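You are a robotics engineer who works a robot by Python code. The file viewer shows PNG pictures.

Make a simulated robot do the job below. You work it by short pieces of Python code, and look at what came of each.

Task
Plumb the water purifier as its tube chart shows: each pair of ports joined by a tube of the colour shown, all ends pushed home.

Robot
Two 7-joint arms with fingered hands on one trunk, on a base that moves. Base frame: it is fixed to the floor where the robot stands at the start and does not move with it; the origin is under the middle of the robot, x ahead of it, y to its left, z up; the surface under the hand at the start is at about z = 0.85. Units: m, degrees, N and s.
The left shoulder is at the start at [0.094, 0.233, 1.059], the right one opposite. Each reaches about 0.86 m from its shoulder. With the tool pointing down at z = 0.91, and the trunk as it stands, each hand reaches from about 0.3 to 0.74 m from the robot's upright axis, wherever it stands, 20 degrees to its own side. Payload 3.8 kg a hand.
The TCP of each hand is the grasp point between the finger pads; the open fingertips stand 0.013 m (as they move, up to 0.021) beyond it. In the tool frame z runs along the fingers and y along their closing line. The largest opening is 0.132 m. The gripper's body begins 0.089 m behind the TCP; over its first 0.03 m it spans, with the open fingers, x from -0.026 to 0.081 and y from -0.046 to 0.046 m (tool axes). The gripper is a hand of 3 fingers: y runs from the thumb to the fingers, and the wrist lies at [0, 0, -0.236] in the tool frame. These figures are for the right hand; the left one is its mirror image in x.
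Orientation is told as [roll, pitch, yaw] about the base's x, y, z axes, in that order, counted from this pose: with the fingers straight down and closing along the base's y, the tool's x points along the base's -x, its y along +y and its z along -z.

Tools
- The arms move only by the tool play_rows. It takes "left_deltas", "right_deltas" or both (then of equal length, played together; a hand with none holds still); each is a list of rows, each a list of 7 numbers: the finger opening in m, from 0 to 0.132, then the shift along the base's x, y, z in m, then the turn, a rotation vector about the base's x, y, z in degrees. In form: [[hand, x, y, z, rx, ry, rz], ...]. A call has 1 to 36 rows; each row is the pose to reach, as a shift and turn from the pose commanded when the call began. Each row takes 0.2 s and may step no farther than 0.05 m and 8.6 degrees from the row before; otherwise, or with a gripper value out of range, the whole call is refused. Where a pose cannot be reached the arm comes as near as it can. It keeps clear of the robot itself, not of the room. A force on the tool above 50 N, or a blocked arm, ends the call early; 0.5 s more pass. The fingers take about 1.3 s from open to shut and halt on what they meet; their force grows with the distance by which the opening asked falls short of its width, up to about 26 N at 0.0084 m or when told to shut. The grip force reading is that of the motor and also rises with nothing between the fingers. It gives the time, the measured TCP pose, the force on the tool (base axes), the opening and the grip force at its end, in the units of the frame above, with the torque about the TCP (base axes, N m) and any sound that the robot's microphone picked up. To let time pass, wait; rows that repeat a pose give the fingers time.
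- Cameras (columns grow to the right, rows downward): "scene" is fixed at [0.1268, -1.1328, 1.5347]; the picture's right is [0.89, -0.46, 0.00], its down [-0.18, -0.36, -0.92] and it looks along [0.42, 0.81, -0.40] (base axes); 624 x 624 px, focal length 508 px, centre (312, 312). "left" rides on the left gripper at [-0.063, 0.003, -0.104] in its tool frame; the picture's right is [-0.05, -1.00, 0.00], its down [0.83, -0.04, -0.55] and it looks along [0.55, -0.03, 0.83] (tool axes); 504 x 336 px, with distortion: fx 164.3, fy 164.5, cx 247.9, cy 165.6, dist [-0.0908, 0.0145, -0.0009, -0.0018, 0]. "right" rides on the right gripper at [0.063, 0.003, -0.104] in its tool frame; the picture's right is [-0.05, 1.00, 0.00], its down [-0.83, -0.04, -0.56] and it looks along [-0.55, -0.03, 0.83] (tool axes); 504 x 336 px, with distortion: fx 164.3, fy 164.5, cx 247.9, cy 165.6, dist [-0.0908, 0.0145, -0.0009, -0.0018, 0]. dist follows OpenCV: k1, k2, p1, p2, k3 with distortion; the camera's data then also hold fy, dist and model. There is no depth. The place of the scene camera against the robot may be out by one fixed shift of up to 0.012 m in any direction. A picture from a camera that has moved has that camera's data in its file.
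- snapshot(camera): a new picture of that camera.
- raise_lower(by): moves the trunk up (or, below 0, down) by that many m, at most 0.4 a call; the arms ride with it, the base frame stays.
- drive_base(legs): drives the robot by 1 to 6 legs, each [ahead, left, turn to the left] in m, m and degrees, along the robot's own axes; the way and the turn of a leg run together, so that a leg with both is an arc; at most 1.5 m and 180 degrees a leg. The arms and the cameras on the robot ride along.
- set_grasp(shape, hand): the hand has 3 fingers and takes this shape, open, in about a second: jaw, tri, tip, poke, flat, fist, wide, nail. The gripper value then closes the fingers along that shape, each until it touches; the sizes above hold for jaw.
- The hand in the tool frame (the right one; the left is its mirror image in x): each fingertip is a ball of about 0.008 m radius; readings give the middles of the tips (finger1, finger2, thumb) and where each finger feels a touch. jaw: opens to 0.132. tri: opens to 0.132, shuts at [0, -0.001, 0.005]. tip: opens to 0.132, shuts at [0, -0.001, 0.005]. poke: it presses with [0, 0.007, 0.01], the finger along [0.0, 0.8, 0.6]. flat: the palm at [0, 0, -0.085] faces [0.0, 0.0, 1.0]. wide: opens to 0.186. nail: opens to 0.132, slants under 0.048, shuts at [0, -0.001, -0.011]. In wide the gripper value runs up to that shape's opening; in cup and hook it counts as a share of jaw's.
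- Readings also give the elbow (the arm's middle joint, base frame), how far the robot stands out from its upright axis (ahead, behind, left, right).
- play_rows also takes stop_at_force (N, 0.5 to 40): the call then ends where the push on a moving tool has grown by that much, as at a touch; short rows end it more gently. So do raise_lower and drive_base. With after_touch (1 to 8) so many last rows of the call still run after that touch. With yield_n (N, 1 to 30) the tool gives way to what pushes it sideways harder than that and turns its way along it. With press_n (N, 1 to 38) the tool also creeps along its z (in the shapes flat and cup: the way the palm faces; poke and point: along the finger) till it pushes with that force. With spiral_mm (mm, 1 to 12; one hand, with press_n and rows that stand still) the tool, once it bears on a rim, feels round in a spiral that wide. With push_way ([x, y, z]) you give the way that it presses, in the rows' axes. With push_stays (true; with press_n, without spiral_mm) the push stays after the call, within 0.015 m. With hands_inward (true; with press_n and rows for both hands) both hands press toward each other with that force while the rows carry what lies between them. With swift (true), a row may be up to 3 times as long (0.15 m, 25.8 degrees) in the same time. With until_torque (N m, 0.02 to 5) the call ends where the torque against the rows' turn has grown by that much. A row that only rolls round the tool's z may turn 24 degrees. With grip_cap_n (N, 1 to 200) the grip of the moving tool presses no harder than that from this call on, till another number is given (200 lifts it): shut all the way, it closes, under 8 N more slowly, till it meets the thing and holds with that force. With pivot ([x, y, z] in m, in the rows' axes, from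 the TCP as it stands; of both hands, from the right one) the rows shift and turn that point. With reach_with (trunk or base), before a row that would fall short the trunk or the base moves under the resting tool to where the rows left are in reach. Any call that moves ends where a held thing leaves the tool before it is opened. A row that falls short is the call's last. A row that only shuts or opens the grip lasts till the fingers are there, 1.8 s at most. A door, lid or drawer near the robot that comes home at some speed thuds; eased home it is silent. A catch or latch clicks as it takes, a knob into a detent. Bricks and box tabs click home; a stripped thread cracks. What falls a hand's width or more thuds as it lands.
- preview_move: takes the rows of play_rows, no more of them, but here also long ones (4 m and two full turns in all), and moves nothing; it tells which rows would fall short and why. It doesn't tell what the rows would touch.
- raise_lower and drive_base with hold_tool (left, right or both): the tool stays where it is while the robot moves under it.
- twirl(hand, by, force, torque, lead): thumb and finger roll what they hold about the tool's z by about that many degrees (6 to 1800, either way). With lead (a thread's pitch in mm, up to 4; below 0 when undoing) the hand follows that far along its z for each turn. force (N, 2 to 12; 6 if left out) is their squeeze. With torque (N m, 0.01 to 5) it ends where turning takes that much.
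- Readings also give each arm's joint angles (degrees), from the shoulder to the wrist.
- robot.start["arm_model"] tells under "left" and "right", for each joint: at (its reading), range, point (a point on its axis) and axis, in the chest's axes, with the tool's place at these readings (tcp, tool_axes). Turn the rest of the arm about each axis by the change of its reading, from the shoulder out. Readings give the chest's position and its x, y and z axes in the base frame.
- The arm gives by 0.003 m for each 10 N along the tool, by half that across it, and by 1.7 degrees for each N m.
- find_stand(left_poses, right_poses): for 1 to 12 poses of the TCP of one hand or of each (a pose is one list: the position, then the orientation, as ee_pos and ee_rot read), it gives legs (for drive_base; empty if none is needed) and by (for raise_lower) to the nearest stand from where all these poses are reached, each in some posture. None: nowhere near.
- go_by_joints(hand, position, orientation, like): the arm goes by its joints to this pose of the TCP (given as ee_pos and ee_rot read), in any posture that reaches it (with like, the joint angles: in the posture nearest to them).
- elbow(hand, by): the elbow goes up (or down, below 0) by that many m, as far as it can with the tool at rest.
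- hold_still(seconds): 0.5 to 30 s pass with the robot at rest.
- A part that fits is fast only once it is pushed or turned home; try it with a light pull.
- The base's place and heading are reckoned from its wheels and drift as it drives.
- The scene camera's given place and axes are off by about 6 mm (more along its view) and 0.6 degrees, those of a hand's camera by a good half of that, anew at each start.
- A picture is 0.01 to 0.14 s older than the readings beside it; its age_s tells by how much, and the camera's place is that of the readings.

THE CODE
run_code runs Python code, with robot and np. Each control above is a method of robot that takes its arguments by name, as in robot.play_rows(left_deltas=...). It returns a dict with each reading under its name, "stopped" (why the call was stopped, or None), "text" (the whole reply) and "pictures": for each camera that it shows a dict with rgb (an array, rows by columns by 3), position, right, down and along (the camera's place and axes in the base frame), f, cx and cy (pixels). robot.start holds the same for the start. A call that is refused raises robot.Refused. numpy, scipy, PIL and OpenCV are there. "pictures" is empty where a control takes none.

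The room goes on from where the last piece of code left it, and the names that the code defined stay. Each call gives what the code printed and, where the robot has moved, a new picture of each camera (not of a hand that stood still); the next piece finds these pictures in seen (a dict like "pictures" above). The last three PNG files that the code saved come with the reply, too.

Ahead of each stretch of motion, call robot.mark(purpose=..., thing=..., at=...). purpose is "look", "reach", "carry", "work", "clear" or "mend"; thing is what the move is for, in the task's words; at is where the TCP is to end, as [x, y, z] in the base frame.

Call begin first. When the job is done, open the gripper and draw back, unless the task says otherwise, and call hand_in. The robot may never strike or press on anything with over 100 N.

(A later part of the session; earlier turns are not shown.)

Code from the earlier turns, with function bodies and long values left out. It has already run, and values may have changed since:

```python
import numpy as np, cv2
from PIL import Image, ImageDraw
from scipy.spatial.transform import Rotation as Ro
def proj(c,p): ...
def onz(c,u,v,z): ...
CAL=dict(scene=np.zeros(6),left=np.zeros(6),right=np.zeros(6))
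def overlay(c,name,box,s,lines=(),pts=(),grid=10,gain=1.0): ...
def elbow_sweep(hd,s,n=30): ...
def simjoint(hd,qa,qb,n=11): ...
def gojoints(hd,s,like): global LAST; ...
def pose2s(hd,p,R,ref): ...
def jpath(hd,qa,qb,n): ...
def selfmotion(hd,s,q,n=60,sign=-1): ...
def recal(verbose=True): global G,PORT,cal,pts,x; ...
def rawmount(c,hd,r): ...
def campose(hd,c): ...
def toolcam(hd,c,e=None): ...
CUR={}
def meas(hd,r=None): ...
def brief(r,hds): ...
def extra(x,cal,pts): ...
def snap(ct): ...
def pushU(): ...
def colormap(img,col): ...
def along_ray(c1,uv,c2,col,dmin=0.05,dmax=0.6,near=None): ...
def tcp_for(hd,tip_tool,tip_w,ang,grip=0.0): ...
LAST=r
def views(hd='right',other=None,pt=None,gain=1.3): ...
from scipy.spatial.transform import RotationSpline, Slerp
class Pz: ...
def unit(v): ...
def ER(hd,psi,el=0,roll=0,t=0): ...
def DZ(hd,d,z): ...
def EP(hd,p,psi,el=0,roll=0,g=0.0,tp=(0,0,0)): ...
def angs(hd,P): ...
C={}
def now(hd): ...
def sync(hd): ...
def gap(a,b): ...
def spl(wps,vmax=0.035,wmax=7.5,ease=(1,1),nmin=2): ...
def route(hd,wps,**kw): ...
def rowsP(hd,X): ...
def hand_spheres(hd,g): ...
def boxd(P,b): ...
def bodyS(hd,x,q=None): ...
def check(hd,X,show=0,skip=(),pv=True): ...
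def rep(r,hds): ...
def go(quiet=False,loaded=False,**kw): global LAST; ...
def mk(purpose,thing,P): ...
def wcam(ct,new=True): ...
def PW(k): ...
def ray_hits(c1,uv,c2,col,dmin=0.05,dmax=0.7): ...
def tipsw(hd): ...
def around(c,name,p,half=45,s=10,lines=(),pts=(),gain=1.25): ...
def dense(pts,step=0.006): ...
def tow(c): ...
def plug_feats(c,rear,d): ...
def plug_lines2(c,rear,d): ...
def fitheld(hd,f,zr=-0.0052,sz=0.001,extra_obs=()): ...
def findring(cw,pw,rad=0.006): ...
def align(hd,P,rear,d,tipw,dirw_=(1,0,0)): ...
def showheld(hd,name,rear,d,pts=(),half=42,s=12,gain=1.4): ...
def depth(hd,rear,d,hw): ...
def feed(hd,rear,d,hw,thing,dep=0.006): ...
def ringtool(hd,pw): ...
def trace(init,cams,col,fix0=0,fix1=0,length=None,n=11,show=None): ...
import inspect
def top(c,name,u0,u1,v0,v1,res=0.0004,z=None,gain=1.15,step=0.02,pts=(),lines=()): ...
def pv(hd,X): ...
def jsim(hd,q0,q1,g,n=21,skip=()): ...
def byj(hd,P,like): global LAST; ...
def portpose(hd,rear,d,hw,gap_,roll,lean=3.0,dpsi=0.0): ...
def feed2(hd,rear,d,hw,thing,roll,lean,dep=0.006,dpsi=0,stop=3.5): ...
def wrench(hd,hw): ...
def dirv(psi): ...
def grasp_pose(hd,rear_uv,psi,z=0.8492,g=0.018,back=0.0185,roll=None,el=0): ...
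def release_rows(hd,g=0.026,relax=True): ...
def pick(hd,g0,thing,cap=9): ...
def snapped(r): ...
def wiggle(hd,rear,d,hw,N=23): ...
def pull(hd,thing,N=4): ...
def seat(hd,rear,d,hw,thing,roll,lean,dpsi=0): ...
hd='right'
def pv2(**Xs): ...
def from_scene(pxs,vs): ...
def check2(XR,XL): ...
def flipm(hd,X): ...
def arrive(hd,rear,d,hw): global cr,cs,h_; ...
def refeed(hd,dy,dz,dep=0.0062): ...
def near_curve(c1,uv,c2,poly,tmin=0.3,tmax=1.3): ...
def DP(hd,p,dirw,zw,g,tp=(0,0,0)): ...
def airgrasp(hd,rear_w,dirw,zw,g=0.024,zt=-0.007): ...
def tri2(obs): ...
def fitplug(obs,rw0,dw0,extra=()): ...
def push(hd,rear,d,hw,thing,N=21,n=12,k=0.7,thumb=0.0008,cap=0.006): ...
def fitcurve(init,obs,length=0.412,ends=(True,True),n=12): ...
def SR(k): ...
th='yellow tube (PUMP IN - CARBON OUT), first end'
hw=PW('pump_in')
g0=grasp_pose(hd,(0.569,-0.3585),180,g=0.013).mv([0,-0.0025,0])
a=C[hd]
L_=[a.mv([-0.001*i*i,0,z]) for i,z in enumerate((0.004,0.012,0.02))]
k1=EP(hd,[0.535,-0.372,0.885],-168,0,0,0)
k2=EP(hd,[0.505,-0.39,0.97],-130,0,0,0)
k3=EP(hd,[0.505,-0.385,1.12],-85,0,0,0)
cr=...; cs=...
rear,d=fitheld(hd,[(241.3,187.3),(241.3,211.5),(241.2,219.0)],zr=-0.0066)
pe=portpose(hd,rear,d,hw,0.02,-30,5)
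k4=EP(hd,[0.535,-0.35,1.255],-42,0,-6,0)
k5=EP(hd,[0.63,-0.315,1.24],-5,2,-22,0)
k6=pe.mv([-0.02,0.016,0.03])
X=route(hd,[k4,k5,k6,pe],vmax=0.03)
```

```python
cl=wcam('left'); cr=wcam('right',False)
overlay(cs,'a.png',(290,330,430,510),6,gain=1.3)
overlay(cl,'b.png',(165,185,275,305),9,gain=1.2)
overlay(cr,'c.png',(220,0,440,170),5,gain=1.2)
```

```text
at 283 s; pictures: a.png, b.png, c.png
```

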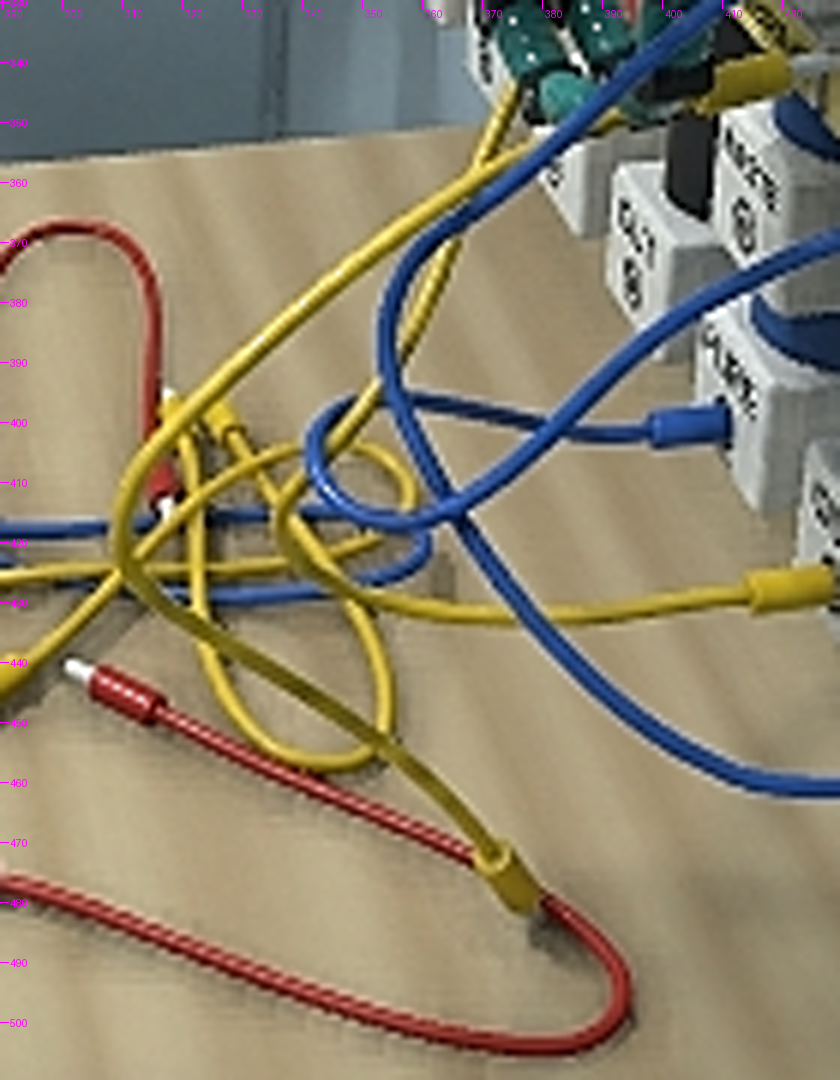

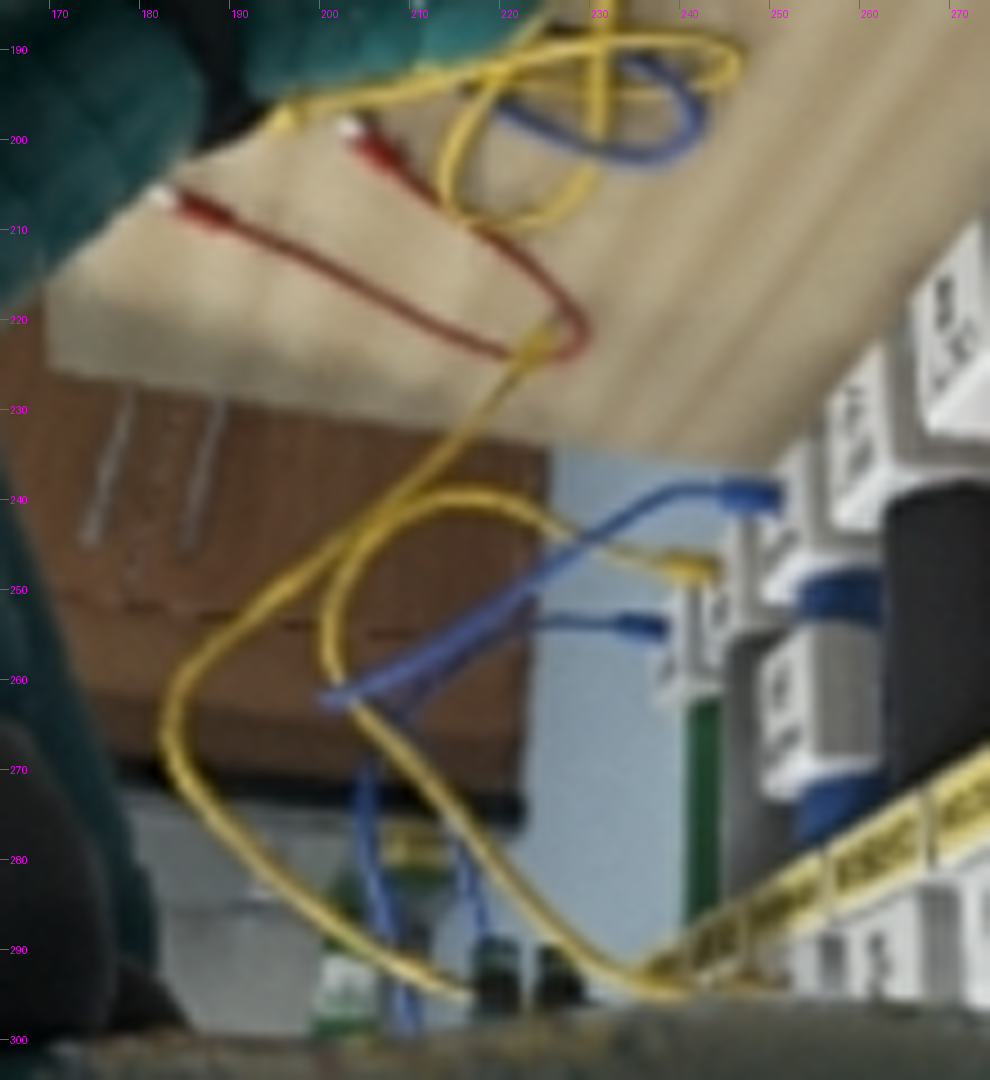

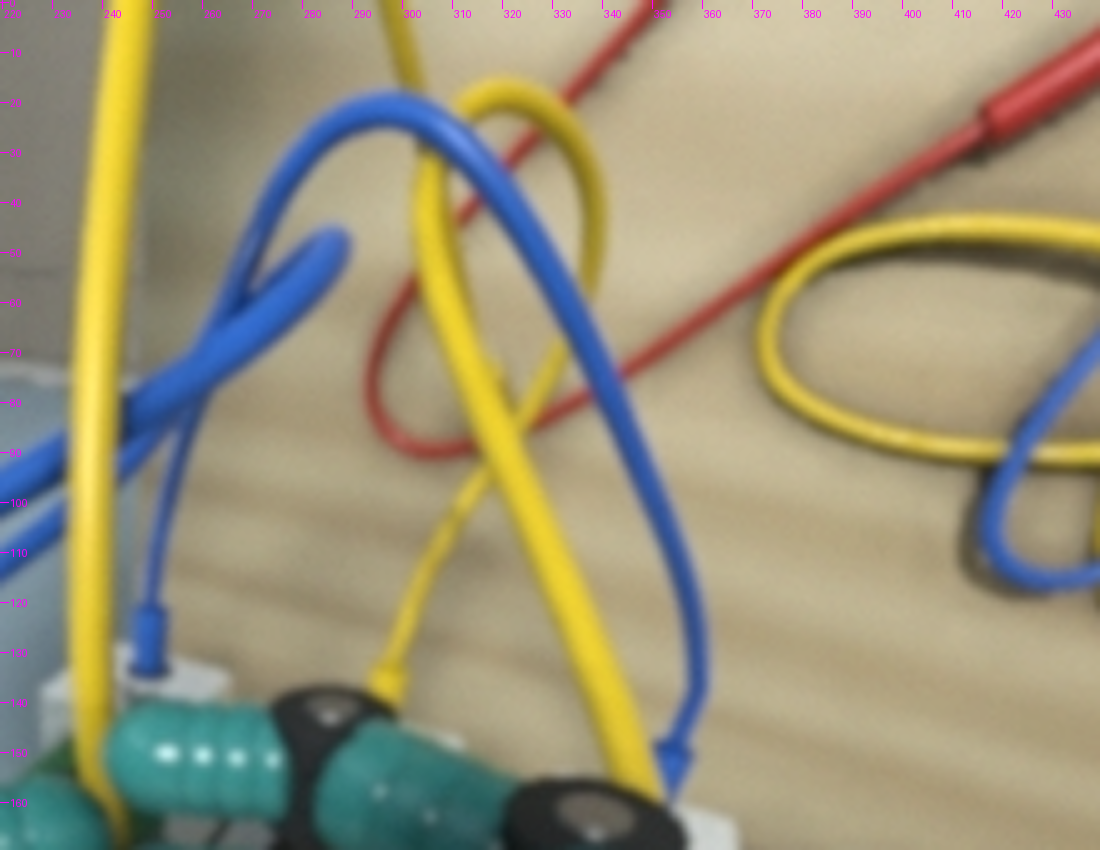

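```python
print(tri2([(cs,(373,473)),(cl,(222,226))]), onz(cs,378.5,484,0.853))
P0=C['right']; off=np.array([-0.128,0.055,0.088])
ph=EP('right',P0.p+off,6,2,-27,0); XR=route('right',[P0.mv([-0.022,0.016,0.03]),P0.mv([-0.075,0.04,0.075]),ph],vmax=0.025)
e_=unit([0.62,0,-0.78]); rw=np.array([0.675,-0.357,0.885])+off+[0,0,-0.005]
zw=np.array([-0.2,-0.965,-0.166]); GL=airgrasp('left',rw,e_,zw); preL=GL.mv([0,0,0],t=[0,0,-0.07]); preL.g=0.026
l1=DP('left',[0.575,0.02,1.06],[0.7,-0.55,-0.35],[-0.15,-0.55,-0.8],0.028)
XL=route('left',[l1,preL],vmax=0.035)
check('right',XR,pv=False); check('left',XL,show=3,pv=False); flipm('left',XL); check2(XR,XL)
rl=np.array([0.0175,-0.004,-0.0066]); dl=unit([1,-0.1,0]); pL=portpose('left',rl,dl,PW('car_out'),0.02,-45,5); pF=portpose('left',rl,dl,PW('car_out'),-0.0154,-45,5)
YL=spl([preL,GL])+spl([GL,pL.mv([-0.06,-0.02,0.01]),pL,pF]); check('left',XL+YL,show=4,pv=False); print(pv2(right=XR,left=XL+YL))
```

```text
(array([ 0.6756, -0.3606,  0.8844]), [[-0.0, 0.0], [-0.0, -0.0]]) [ 0.6893 -0.3574  0.853 ]
right rows 9 margin 6 ikerr 0.0 q end [146, 52, -99, 99, 122, -109, -29] {'B1': (0.011, 0, 22), 'Y1': (0.012, 0, 15)}
   0 [119, 98, -94, 98, -61, 94, 42] 0.0
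   3 [115, 86, -93, 96, -53, 98, 65] 0.0
   6 [113, 72, -96, 90, -41, 98, 85] 0.0
   9 [107, 62, -97, 86, -28, 92, 102] 0.0
   12 [100, 60, -94, 90, -17, 76, 114] 0.0
   15 [92, 57, -93, 99, -7, 53, 120] 0.0
   18 [84, 52, -90, 107, 6, 30, 116] 0.0
   19 [83, 51, -90, 107, 9, 27, 114] 0.0
left rows 20 margin 17 ikerr 0.0 q end [83, 51, -90, 107, 9, 27, 114] {'unit': (0.022, 10, 36), 'tank': (0.02, 6, 36)}
flip margin 14 at 0
arm gap min 0.171 at 15
   0 [119, 98, -94, 98, -61, 94, 42] 0.0
   4 [115, 81, -94, 95, -49, 98, 73] 0.0
   8 [110, 65, -97, 87, -32, 95, 97] 0.0
   12 [100, 60, -94, 90, -17, 76, 114] 0.0
   16 [89, 56, -92, 102, -3, 45, 120] 0.0
   20 [83, 49, -90, 107, 11, 26, 113] 0.0
   24 [87, 41, -92, 105, 15, 20, 107] 0.0
   28 [105, 47, -106, 109, 7, 17, 103] 0.0
   32 [119, 47, -119, 105, -8, 14, 100] 0.0
   36 [110, 44, -111, 82, -20, 30, 102] 0.0
left rows 37 margin 17 ikerr 0.0 q end [110, 44, -111, 82, -20, 30, 102] {'unit': (0.006, 36, 39), 'tank': (0.02, 6, 36)}
every row is in reach
left fingertips at the last pose, as now bent (base frame): [[0.645, -0.379, 0.983], [0.668, -0.386, 0.986], [0.671, -0.35, 0.952]]
right fingertips at the last pose, as now bent (base frame): [[0.46, -0.435, 1.23], [0.483, -0.439, 1.231], [0.469, -0.451, 1.238]]
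at 283 s; pictures: scene
```

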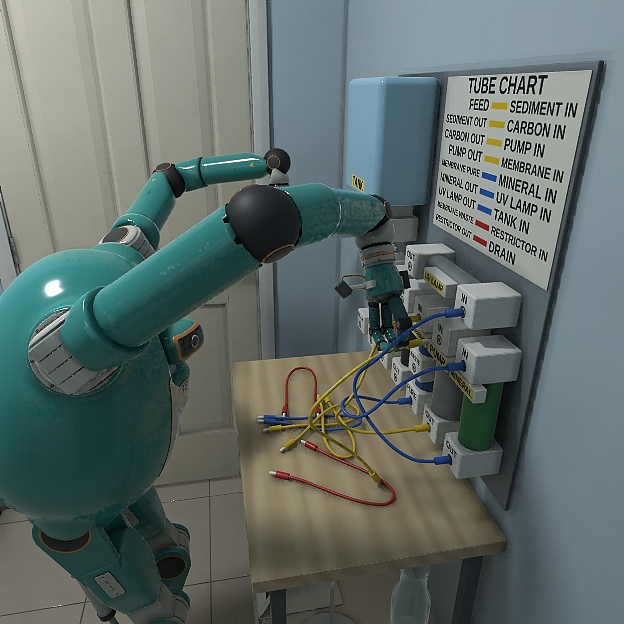

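```python
l1=EP('left',[0.535,0.03,1.06],-38,-14,-28,0.028)
XL=route('left',[l1,preL],vmax=0.035)
check('left',XL,pv=False); check2(XR,XL); t=pv2(right=XR,left=XL); print(t[:100])
if t.startswith('every'):
    mk('reach','yellow tube (PUMP IN - CARBON OUT), second end',GL); r=go(right=XR,left=XL)
    cs=wcam('scene'); cl=wcam('left'); cr=wcam('right')
    around(cs,'a.png',rw,(50,50),10,plug_lines2(cs,rw,e_),[],1.3); around(cl,'b.png',rw,(70,70),7,plug_lines2(cl,rw,e_),[],1.2)
```

```text
left rows 21 margin 21 ikerr 0.0 q end [82, 51, -89, 107, 8, 27, 115] {}
arm gap min 0.168 at 15
every row is in reach
left fingertips at the last pose, as now bent (base frame): [[0.478, -0.379, 1
left t 287.6 p [ 0.5514 -0.2412  0.9921] ang [ -0.5 -51.2 -75.3] err [ 3.1 -0.1 -0.6] F [-0.7  0.9 -0.3] Fm  w 0.0281 gf 0.1 q [82, 51, -89, 107, 7, 28, 116]
right t 287.6 p [ 0.5738 -0.3035  1.2247] ang [  5.9   2.2 -26.7] err [ 0.9 -0.4  0.3] F [-1.  -0.5 -0.4] Fm  w 0.0 gf 9.0 q [150, 52, -105, 99, 124, -105, -31]
   tips [[0.0122, 0.0045, -0.0097], [-0.0118, 0.0049, -0.011], [0.0006, -0.0112, -0.0109]] touch None
at 288 s; pictures: scene, right, left, a.png, b.png
```

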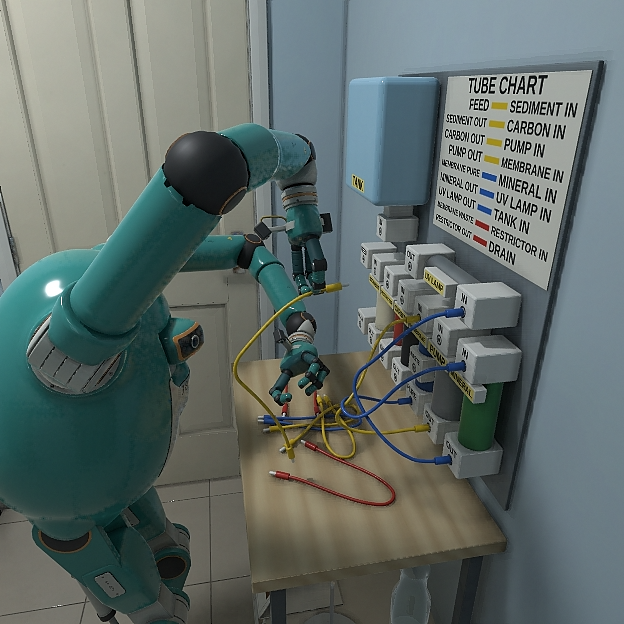

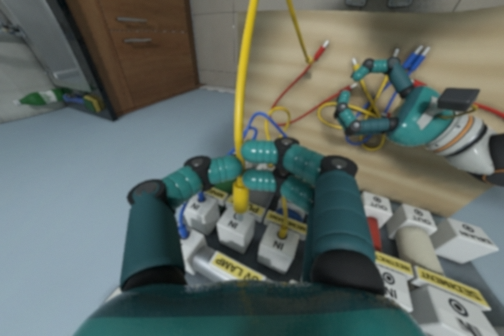

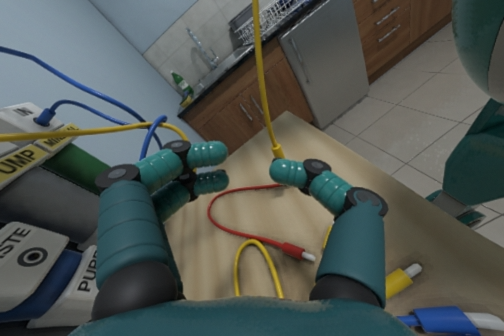

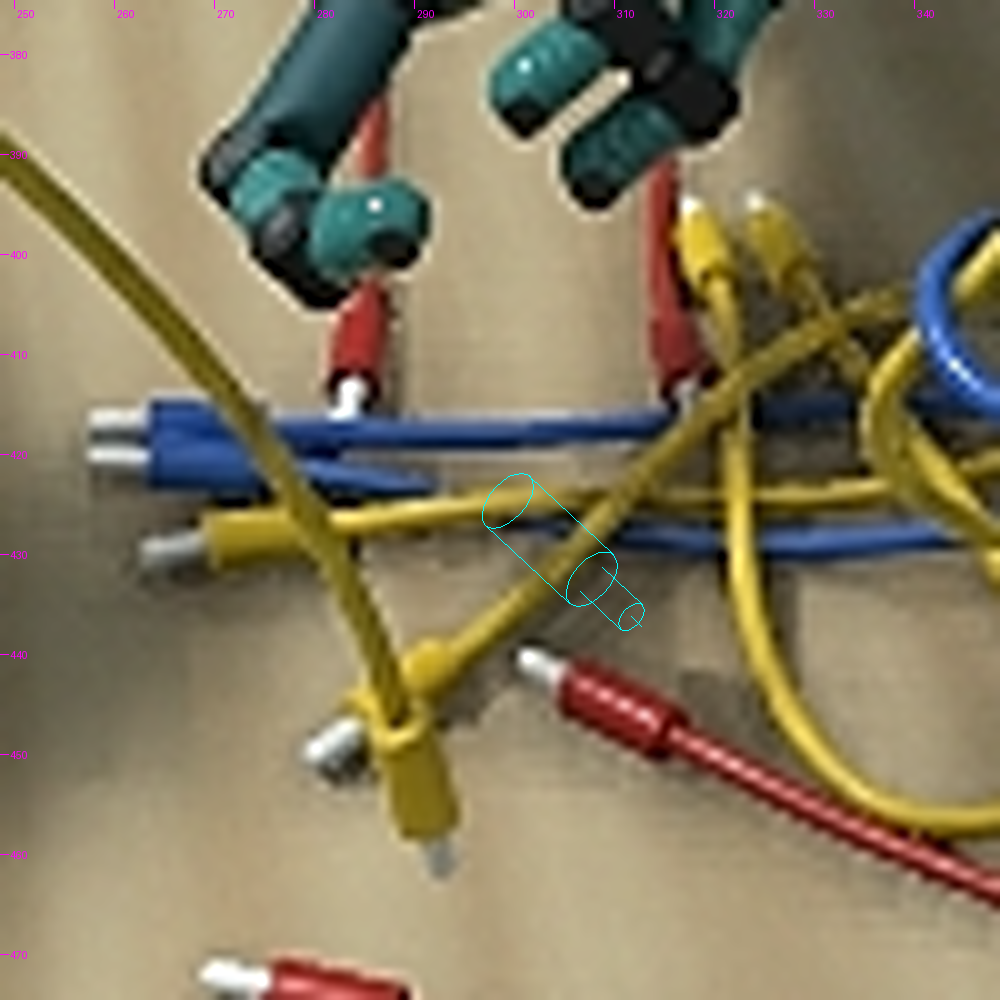

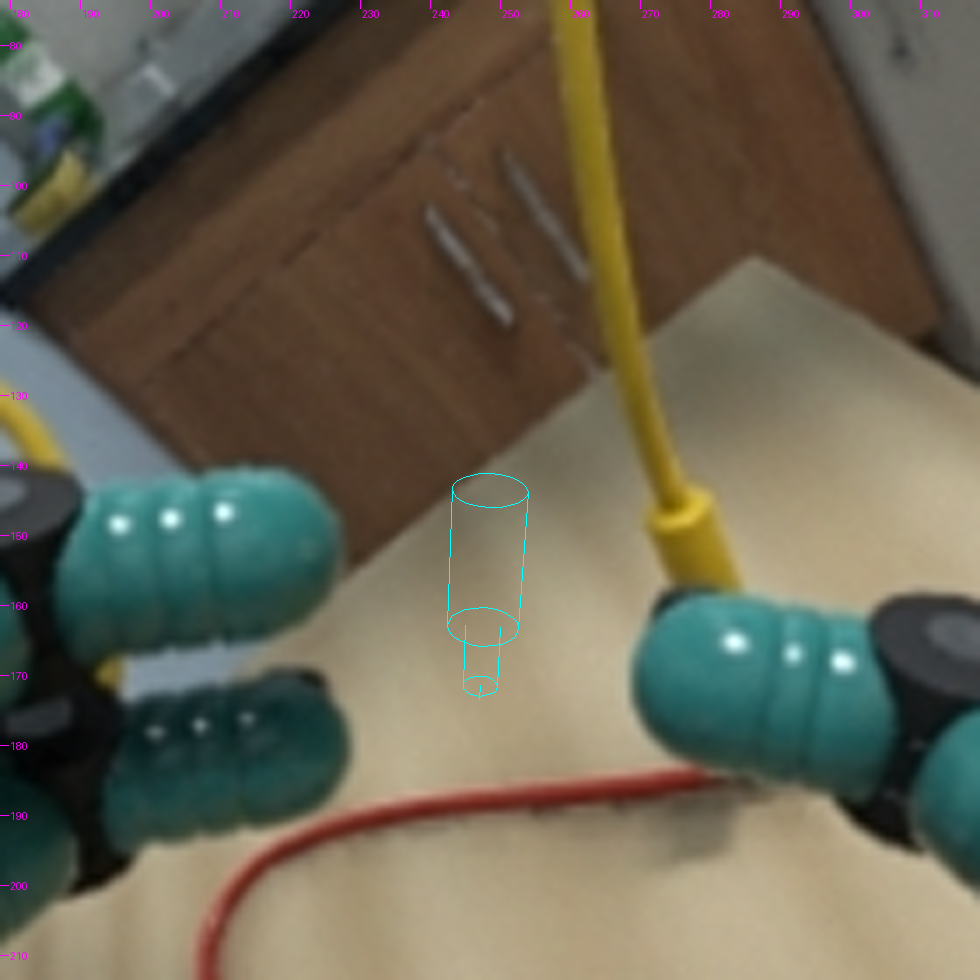

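```python
rw0,_=tri2([(cs,(289,447)),(cl,(275.7,146))]); print(rw0,_)
around(cr,'a.png',rw0,(25,25),18,[],[rw0],1.3)
```

```text
[ 0.5241 -0.3168  0.9316] [[-0.5, 0.0], [-0.3, 0.2]]
at 288 s; pictures: a.png
```

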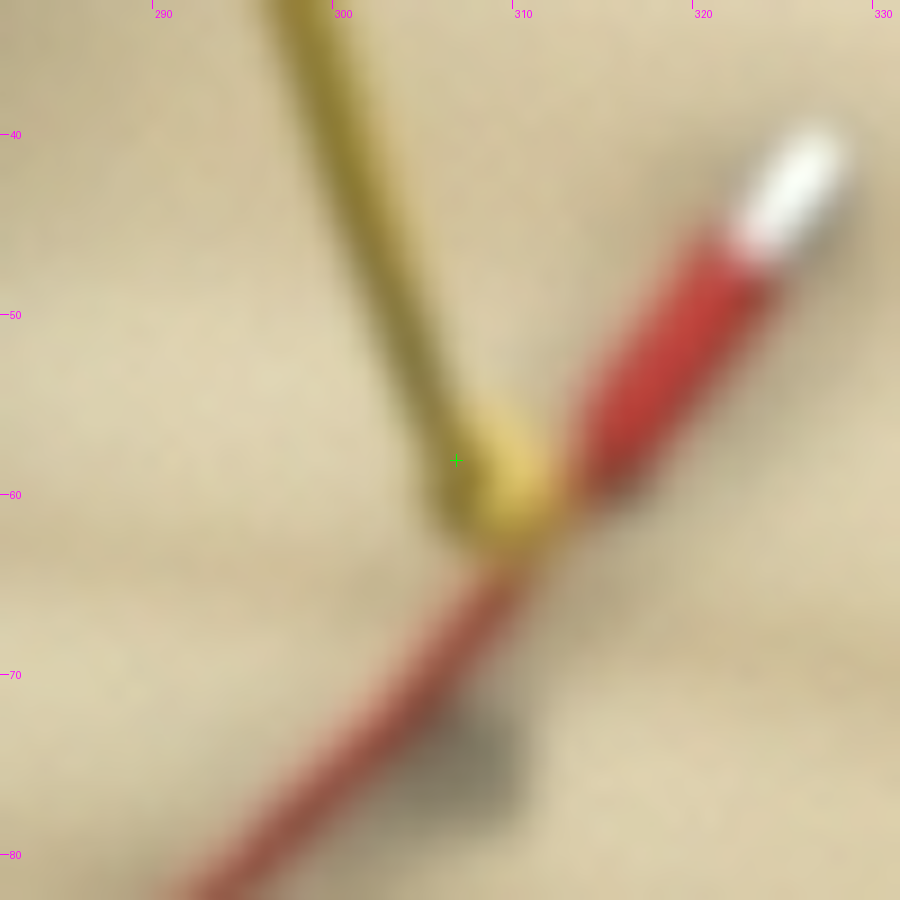

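```python
rw,dw=fitplug([(cs,[(289.3,449),(291.3,458.5),(292.6,462.2)],0.6),(cl,[(276.3,148.5),None,None],0.7)],rw0,unit([0.25,-0.05,-0.97]),[(cr,0,(308.3,58.5),0.8),(cr,0.0255,(310,61.5),1.2),(cl,0.013,(279.3,156),1.0)])
pl=[(264,100),(266,116),(269.5,130),(274,143)]
print([near_curve(cs,uv,cl,pl) for uv in [(276,420),(281,430),(285.5,440)]])
dg=unit(dw+[0.06,0,0]); GL=airgrasp('left',rw,dg,[-0.2,-0.965,-0.12],g=0.024); a_=GL.mv([0,0,0],t=[0,0,-0.025])
XL=route('left',[a_,GL],vmax=0.018); print(angs('left',GL))
if check('left',XL):
    mk('reach','yellow tube (PUMP IN - CARBON OUT), second end',GL); r=go(left=XL)
    cs=wcam('scene'); cl=wcam('left'); cr=wcam('right')
    around(cs,'a.png',rw,(35,35),14,plug_lines2(cs,rw,dw),tipsw('left'),1.3); around(cl,'b.png',rw,(50,50),10,plug_lines2(cl,rw,dw),tipsw('left'),1.2); around(cr,'c.png',rw,(35,35),14,plug_lines2(cr,rw,dw),tipsw('left'),1.2)
```

```text
plug rear [ 0.5246 -0.3154  0.9313] dir [ 0.19  0.12 -0.98] sd [0.6 0.8 0.7 2.1 2.1] res [-0.1 -0.   0.5 -0.2 -0.1 -0.2  0.3  1.  -0.9 -0.1  0.4 -0.8 -0.2 -1.   0.   0.1 -0.  -0.4 -0.2]
[([0.5027, -0.3124, 0.9915], np.float64(3.08)), ([0.5103, -0.3216, 0.9753], np.float64(0.02)), ([0.518, -0.3226, 0.9529], np.float64(0.06))]
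[ 26.1061 -74.3259 -51.7306]
left rows 8 margin 37 ikerr 0.0 q end [85, 36, -96, 103, 33, 19, 114] {}
   every row is in reach
left t 289.5 p [ 0.5184 -0.3237  0.948 ] ang [ 24.9 -73.8 -52.6] err [-0.3  0.7  0. ] F [ 0.7 -0.2  0.4] Fm  w 0.0246 gf 0.1 q [81, 36, -91, 103, 18, 17, 127]
at 290 s; pictures: scene, left, a.png, b.png, c.png
```

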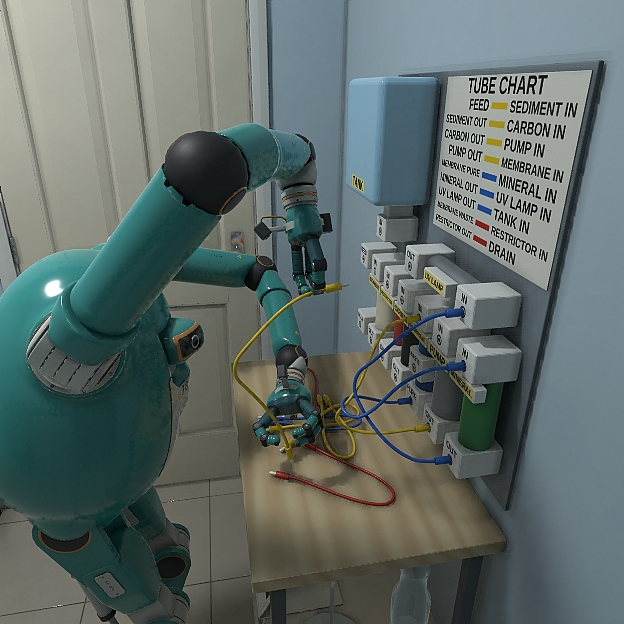

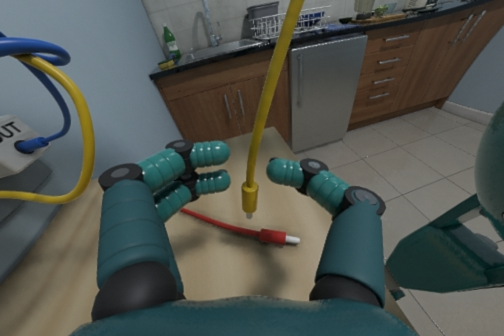

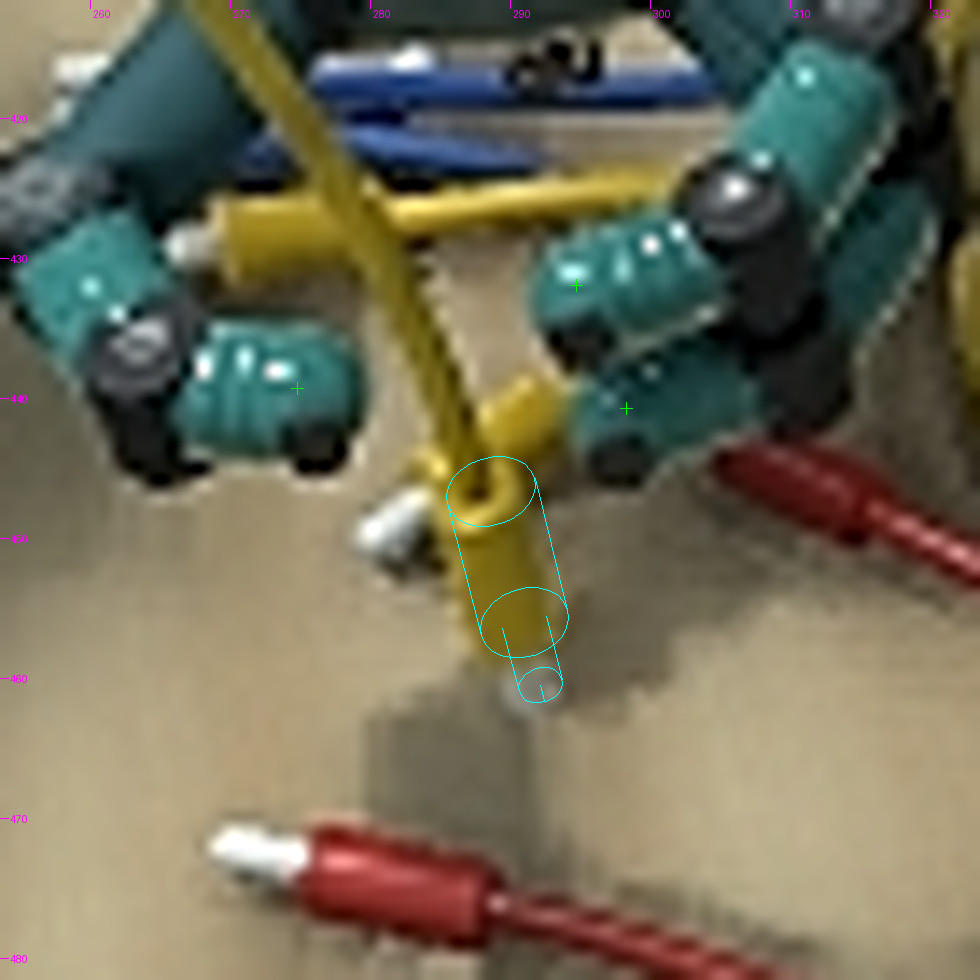

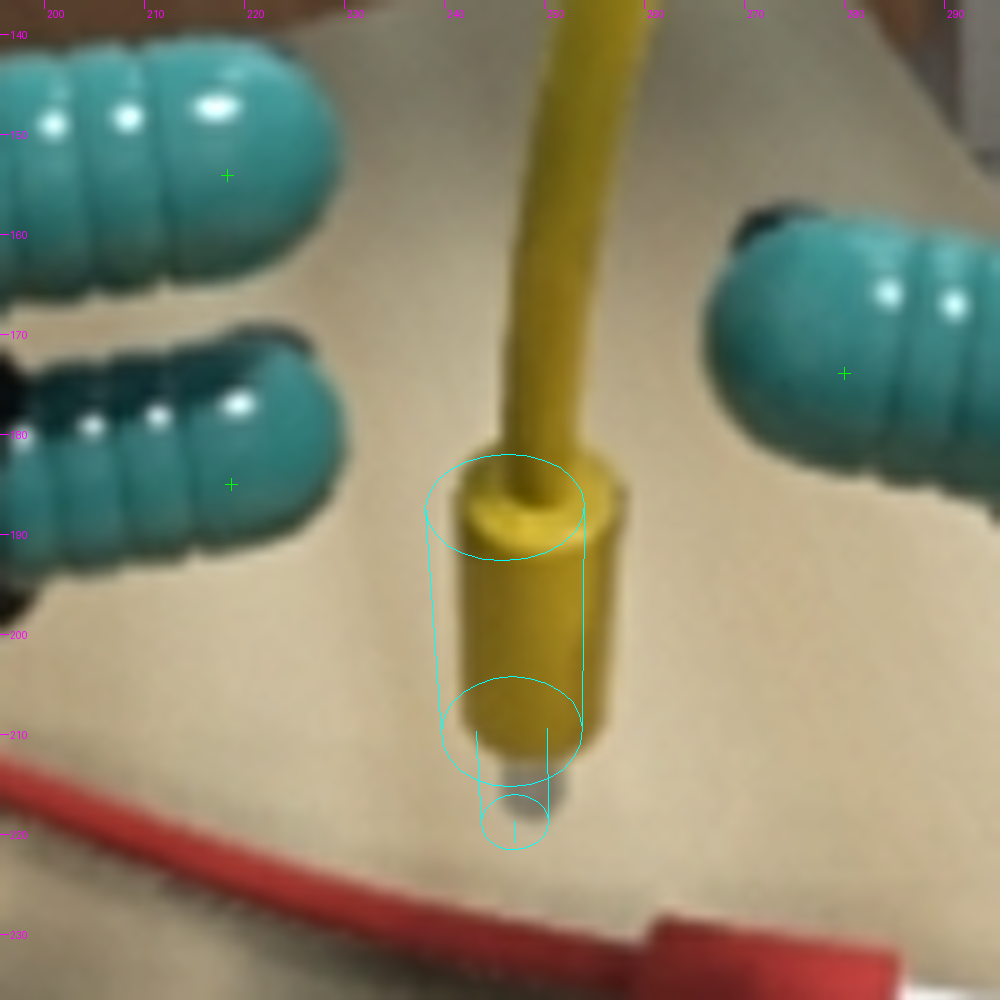

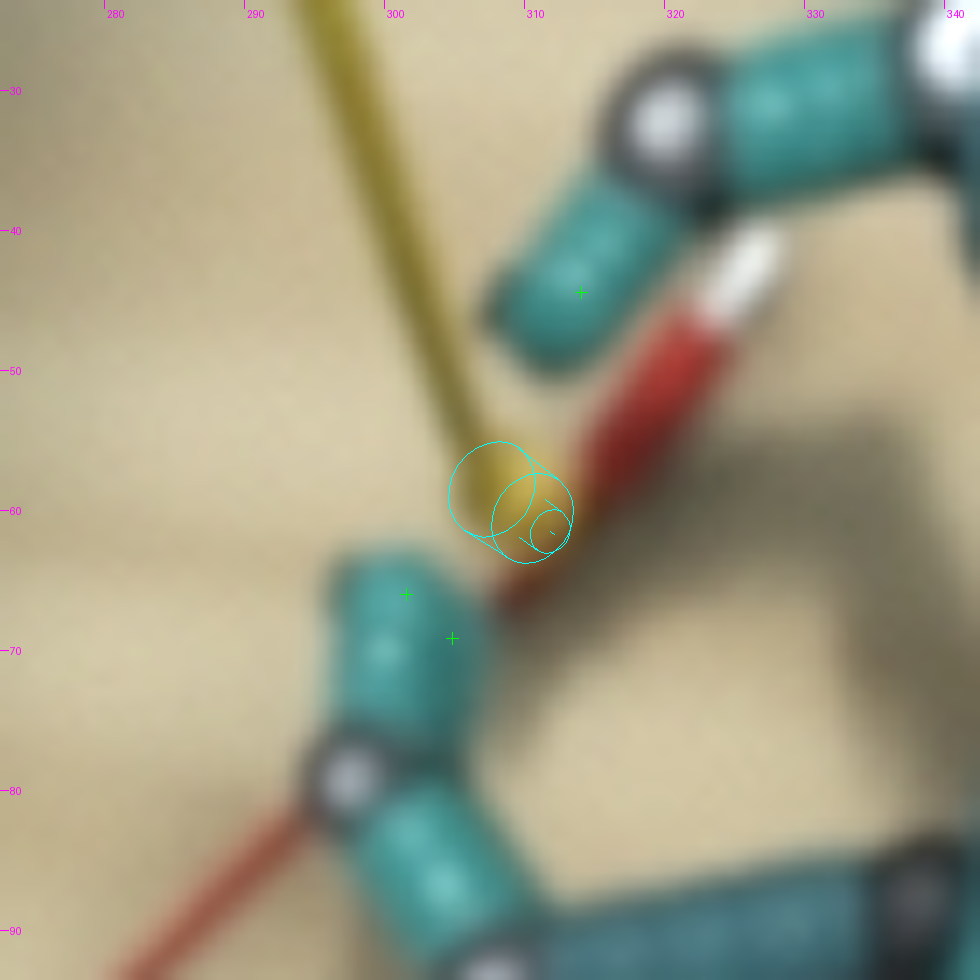

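```python
a=C['left']; r=go(left=[a.mv([0,0,0],g=0)]*2,grip_cap_n=9,loaded=True)
cl=wcam('left'); cs=wcam('scene'); cr=wcam('right')
overlay(cl,'a.png',(205,130,305,230),10,gain=1.3,pts=proj(toolcam('left',CUR['left']),LAST['left_fingertips']))
around(cs,'b.png',rw,(35,35),14,plug_lines2(cs,rw,dw),tipsw('left'),1.3); around(cr,'c.png',rw,(35,35),14,plug_lines2(cr,rw,dw),tipsw('left'),1.2)
print(CAL); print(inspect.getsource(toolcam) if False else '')
```

```text
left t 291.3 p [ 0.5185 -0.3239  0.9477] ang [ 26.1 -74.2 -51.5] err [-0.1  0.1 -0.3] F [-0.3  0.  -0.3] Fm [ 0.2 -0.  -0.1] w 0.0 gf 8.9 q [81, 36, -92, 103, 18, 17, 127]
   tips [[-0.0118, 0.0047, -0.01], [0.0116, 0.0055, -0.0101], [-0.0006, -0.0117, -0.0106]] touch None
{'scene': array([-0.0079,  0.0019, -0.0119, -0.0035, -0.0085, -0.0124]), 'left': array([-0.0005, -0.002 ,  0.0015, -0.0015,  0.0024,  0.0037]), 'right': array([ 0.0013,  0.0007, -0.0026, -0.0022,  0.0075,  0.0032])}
at 292 s; pictures: scene, left, a.png, b.png, c.png
```

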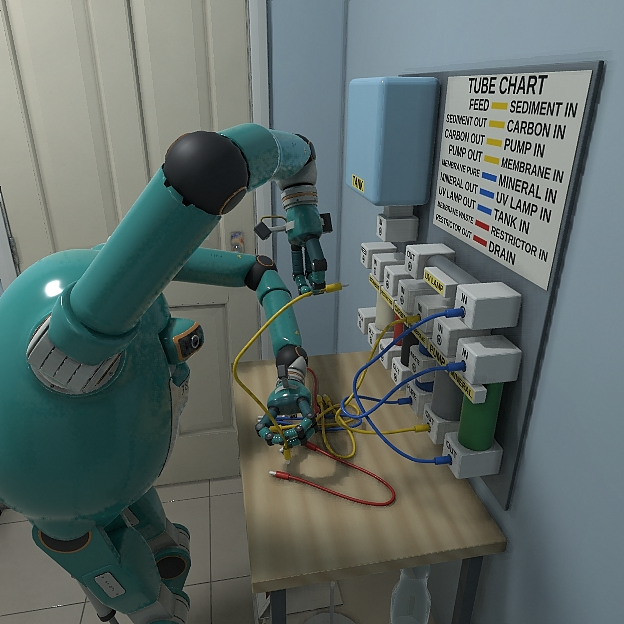

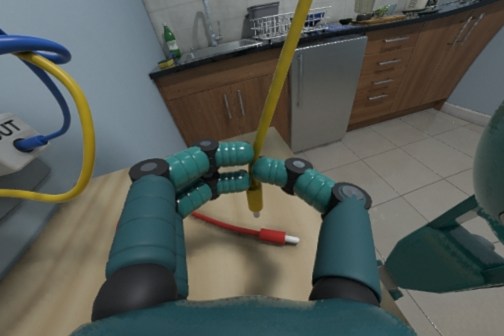

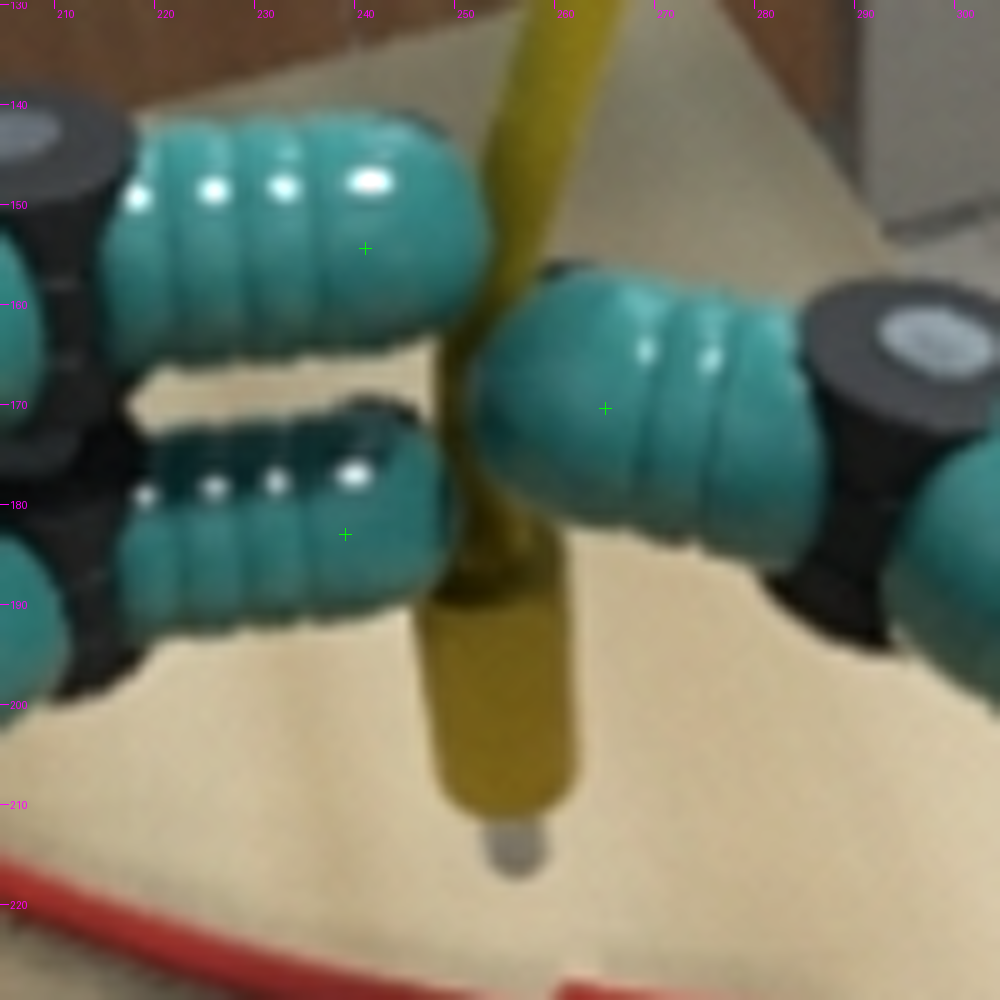

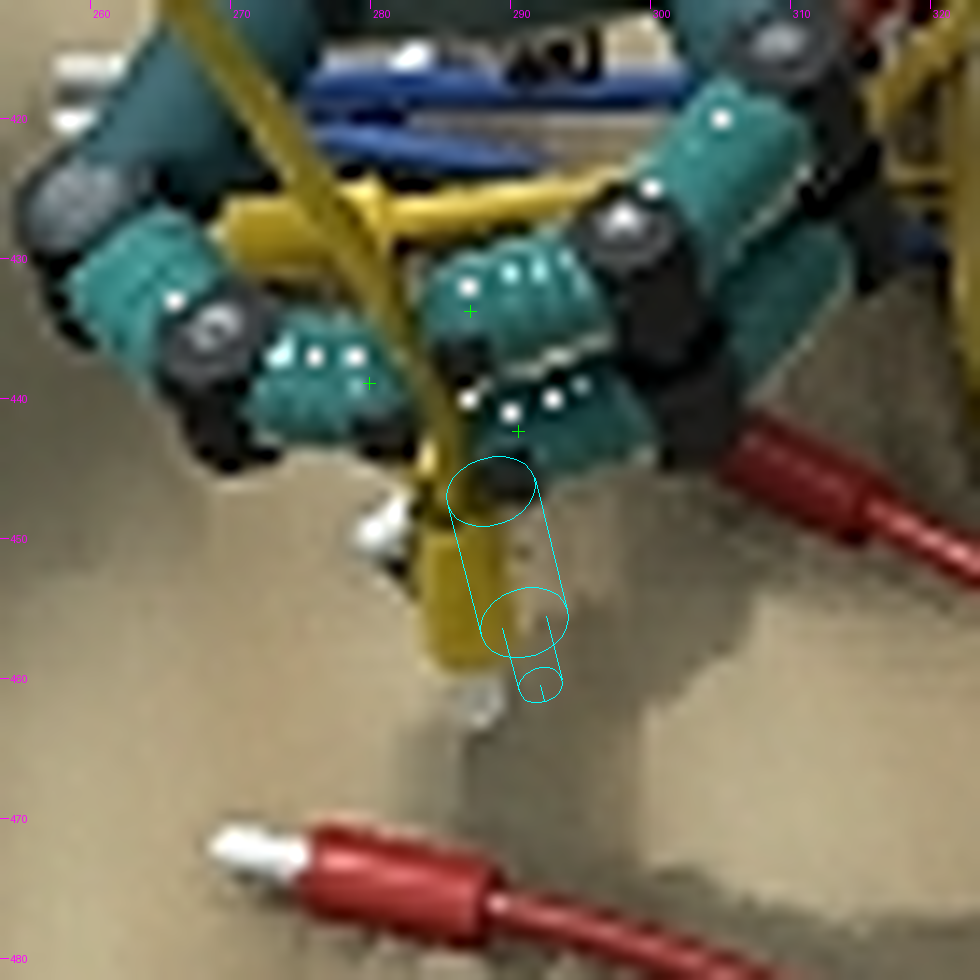

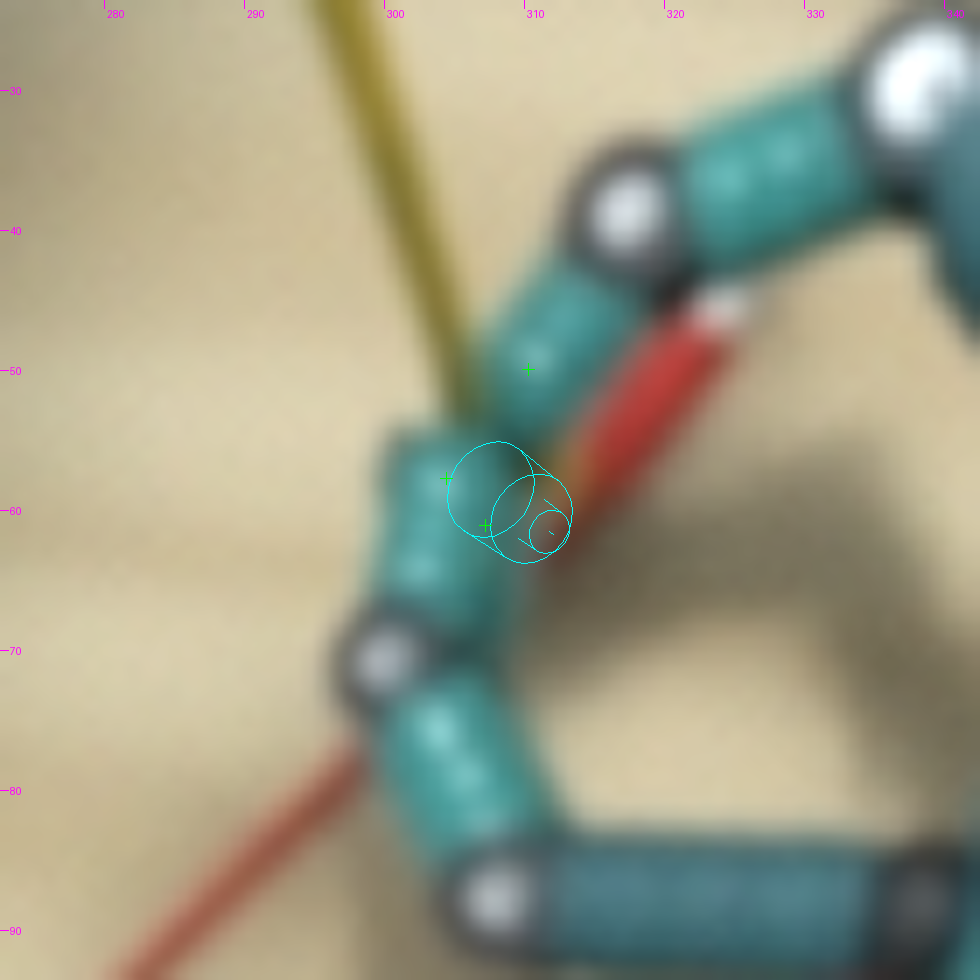

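```python
rl,dl=fitheld('left',[(253.8,190.3),(255.5,211.5),(256.3,217.6)],zr=-0.006,extra_obs=[(cs,0.0409,np.array([287.8,463]),0.6)])
CUR['right']; rear,d=fitheld('right',[(239.8,188.0),(239.7,213.0),(239.5,221.0)],zr=-0.0068)
hwR=PW('pump_in'); hwL=PW('car_out')
pe=portpose('right',rear,d,hwR,0.02,-30,4); pL=portpose('left',rl,dl,hwL,0.02,-45,5)
m1=DP('left',[0.555,-0.235,0.965],[0.7,0.05,-0.7],[-0.25,-0.85,-0.45],0); m2=pL.mv([-0.06,0.005,0.008]); m2=Pz(m2.p,Slerp([0,1],Ro.from_matrix([m1.R,pL.R]))(0.75).as_matrix(),0)
XL=route('left',[m1,m2,pL],vmax=0.022,wmax=6)
XR=route('right',[pe.mv([-0.075,0.04,0.075]),pe.mv([-0.022,0.016,0.03]),pe],vmax=0.013); print(len(XL),len(XR))
check('left',XL,show=4,pv=False); check('right',XR,pv=False); check2(XR,XL); t=pv2(right=XR,left=XL); print(t[:80])
if t.startswith('every'):
    mk('carry','yellow tube (PUMP IN - CARBON OUT)',pe); r=go(right=XR,left=XL)
    cl=wcam('left'); hL,s_=findring(cl,hwL); print((hL-hwL)*1000,s_); showheld('left','c.png',rl,dl,[hL],half=32,s=14,gain=1.4)
    h_=arrive('right',rear,d,hwR)
```

```text
held: rear [16.2 -5.1 -5.7] yaw,pitch [-7.7  4.7] tip [ 56.6 -10.5  -2.4] res [-0.1  0.1  0.3 -0.1 -0.3  0.   0.3  0.4 -0.2 -0.2]
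held: rear [-18.2  -5.   -6.9] yaw,pitch [-4.7 -4.2] tip [-58.8  -8.3  -9.8] res [ 0.   0.2 -0.2 -0.5  0.1  0.3 -0.1 -0.4]
18 15
   0 [83, 38, -94, 103, 21, 19, 124] 0.0
   4 [97, 45, -105, 102, 15, 31, 116] 0.0
   8 [105, 50, -109, 102, 1, 33, 113] 0.0
   12 [110, 53, -110, 102, -15, 29, 111] 0.0
   16 [110, 49, -109, 94, -29, 25, 109] 0.0
   17 [110, 49, -108, 93, -30, 25, 110] 0.0
left rows 18 margin 37 ikerr 0.0 q end [110, 49, -108, 93, -30, 25, 110] {}
right rows 15 margin 6 ikerr 0.0 q end [131, 48, -106, 83, 105, -102, -44] {'B1': (0.006, 14, 24), 'Y1': (0.006, 14, 15)}
arm gap min 0.135 at 17
every row is in reach
left fingertips at the last pose, as now bent (base frame)
left t 295.6 p [ 0.7018 -0.1811  0.9653] ang [ -2.2   9.2 -44.3] err [ 0.5 -1.1  0.1] F [ 0.9 -1.5  0.6] Fm  w 0.0 gf 8.6 q [113, 48, -112, 93, -24, 24, 105]
   tips [[-0.0123, 0.0066, -0.01], [0.0124, 0.0053, -0.01], [0.0, -0.0109, -0.011]] touch None
right t 295.6 p [ 0.6999 -0.3556  1.1327] ang [  6.4   1.3 -29.7] err [-0.2  2.1 -2.4] F [ 0.1  0.4 -0.2] Fm  w 0.0 gf 8.9 q [136, 47, -112, 84, 109, -98, -45]
   tips [[0.0122, 0.0045, -0.0097], [-0.0118, 0.0049, -0.011], [0.0006, -0.0112, -0.0109]] touch None
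[ 0.  -2.2  0.2] 0.5897840117023113
ring [ 0.   0.8 -2. ] 0.38
at 296 s; pictures: scene, right, left, c.png, a.png, b.png
```

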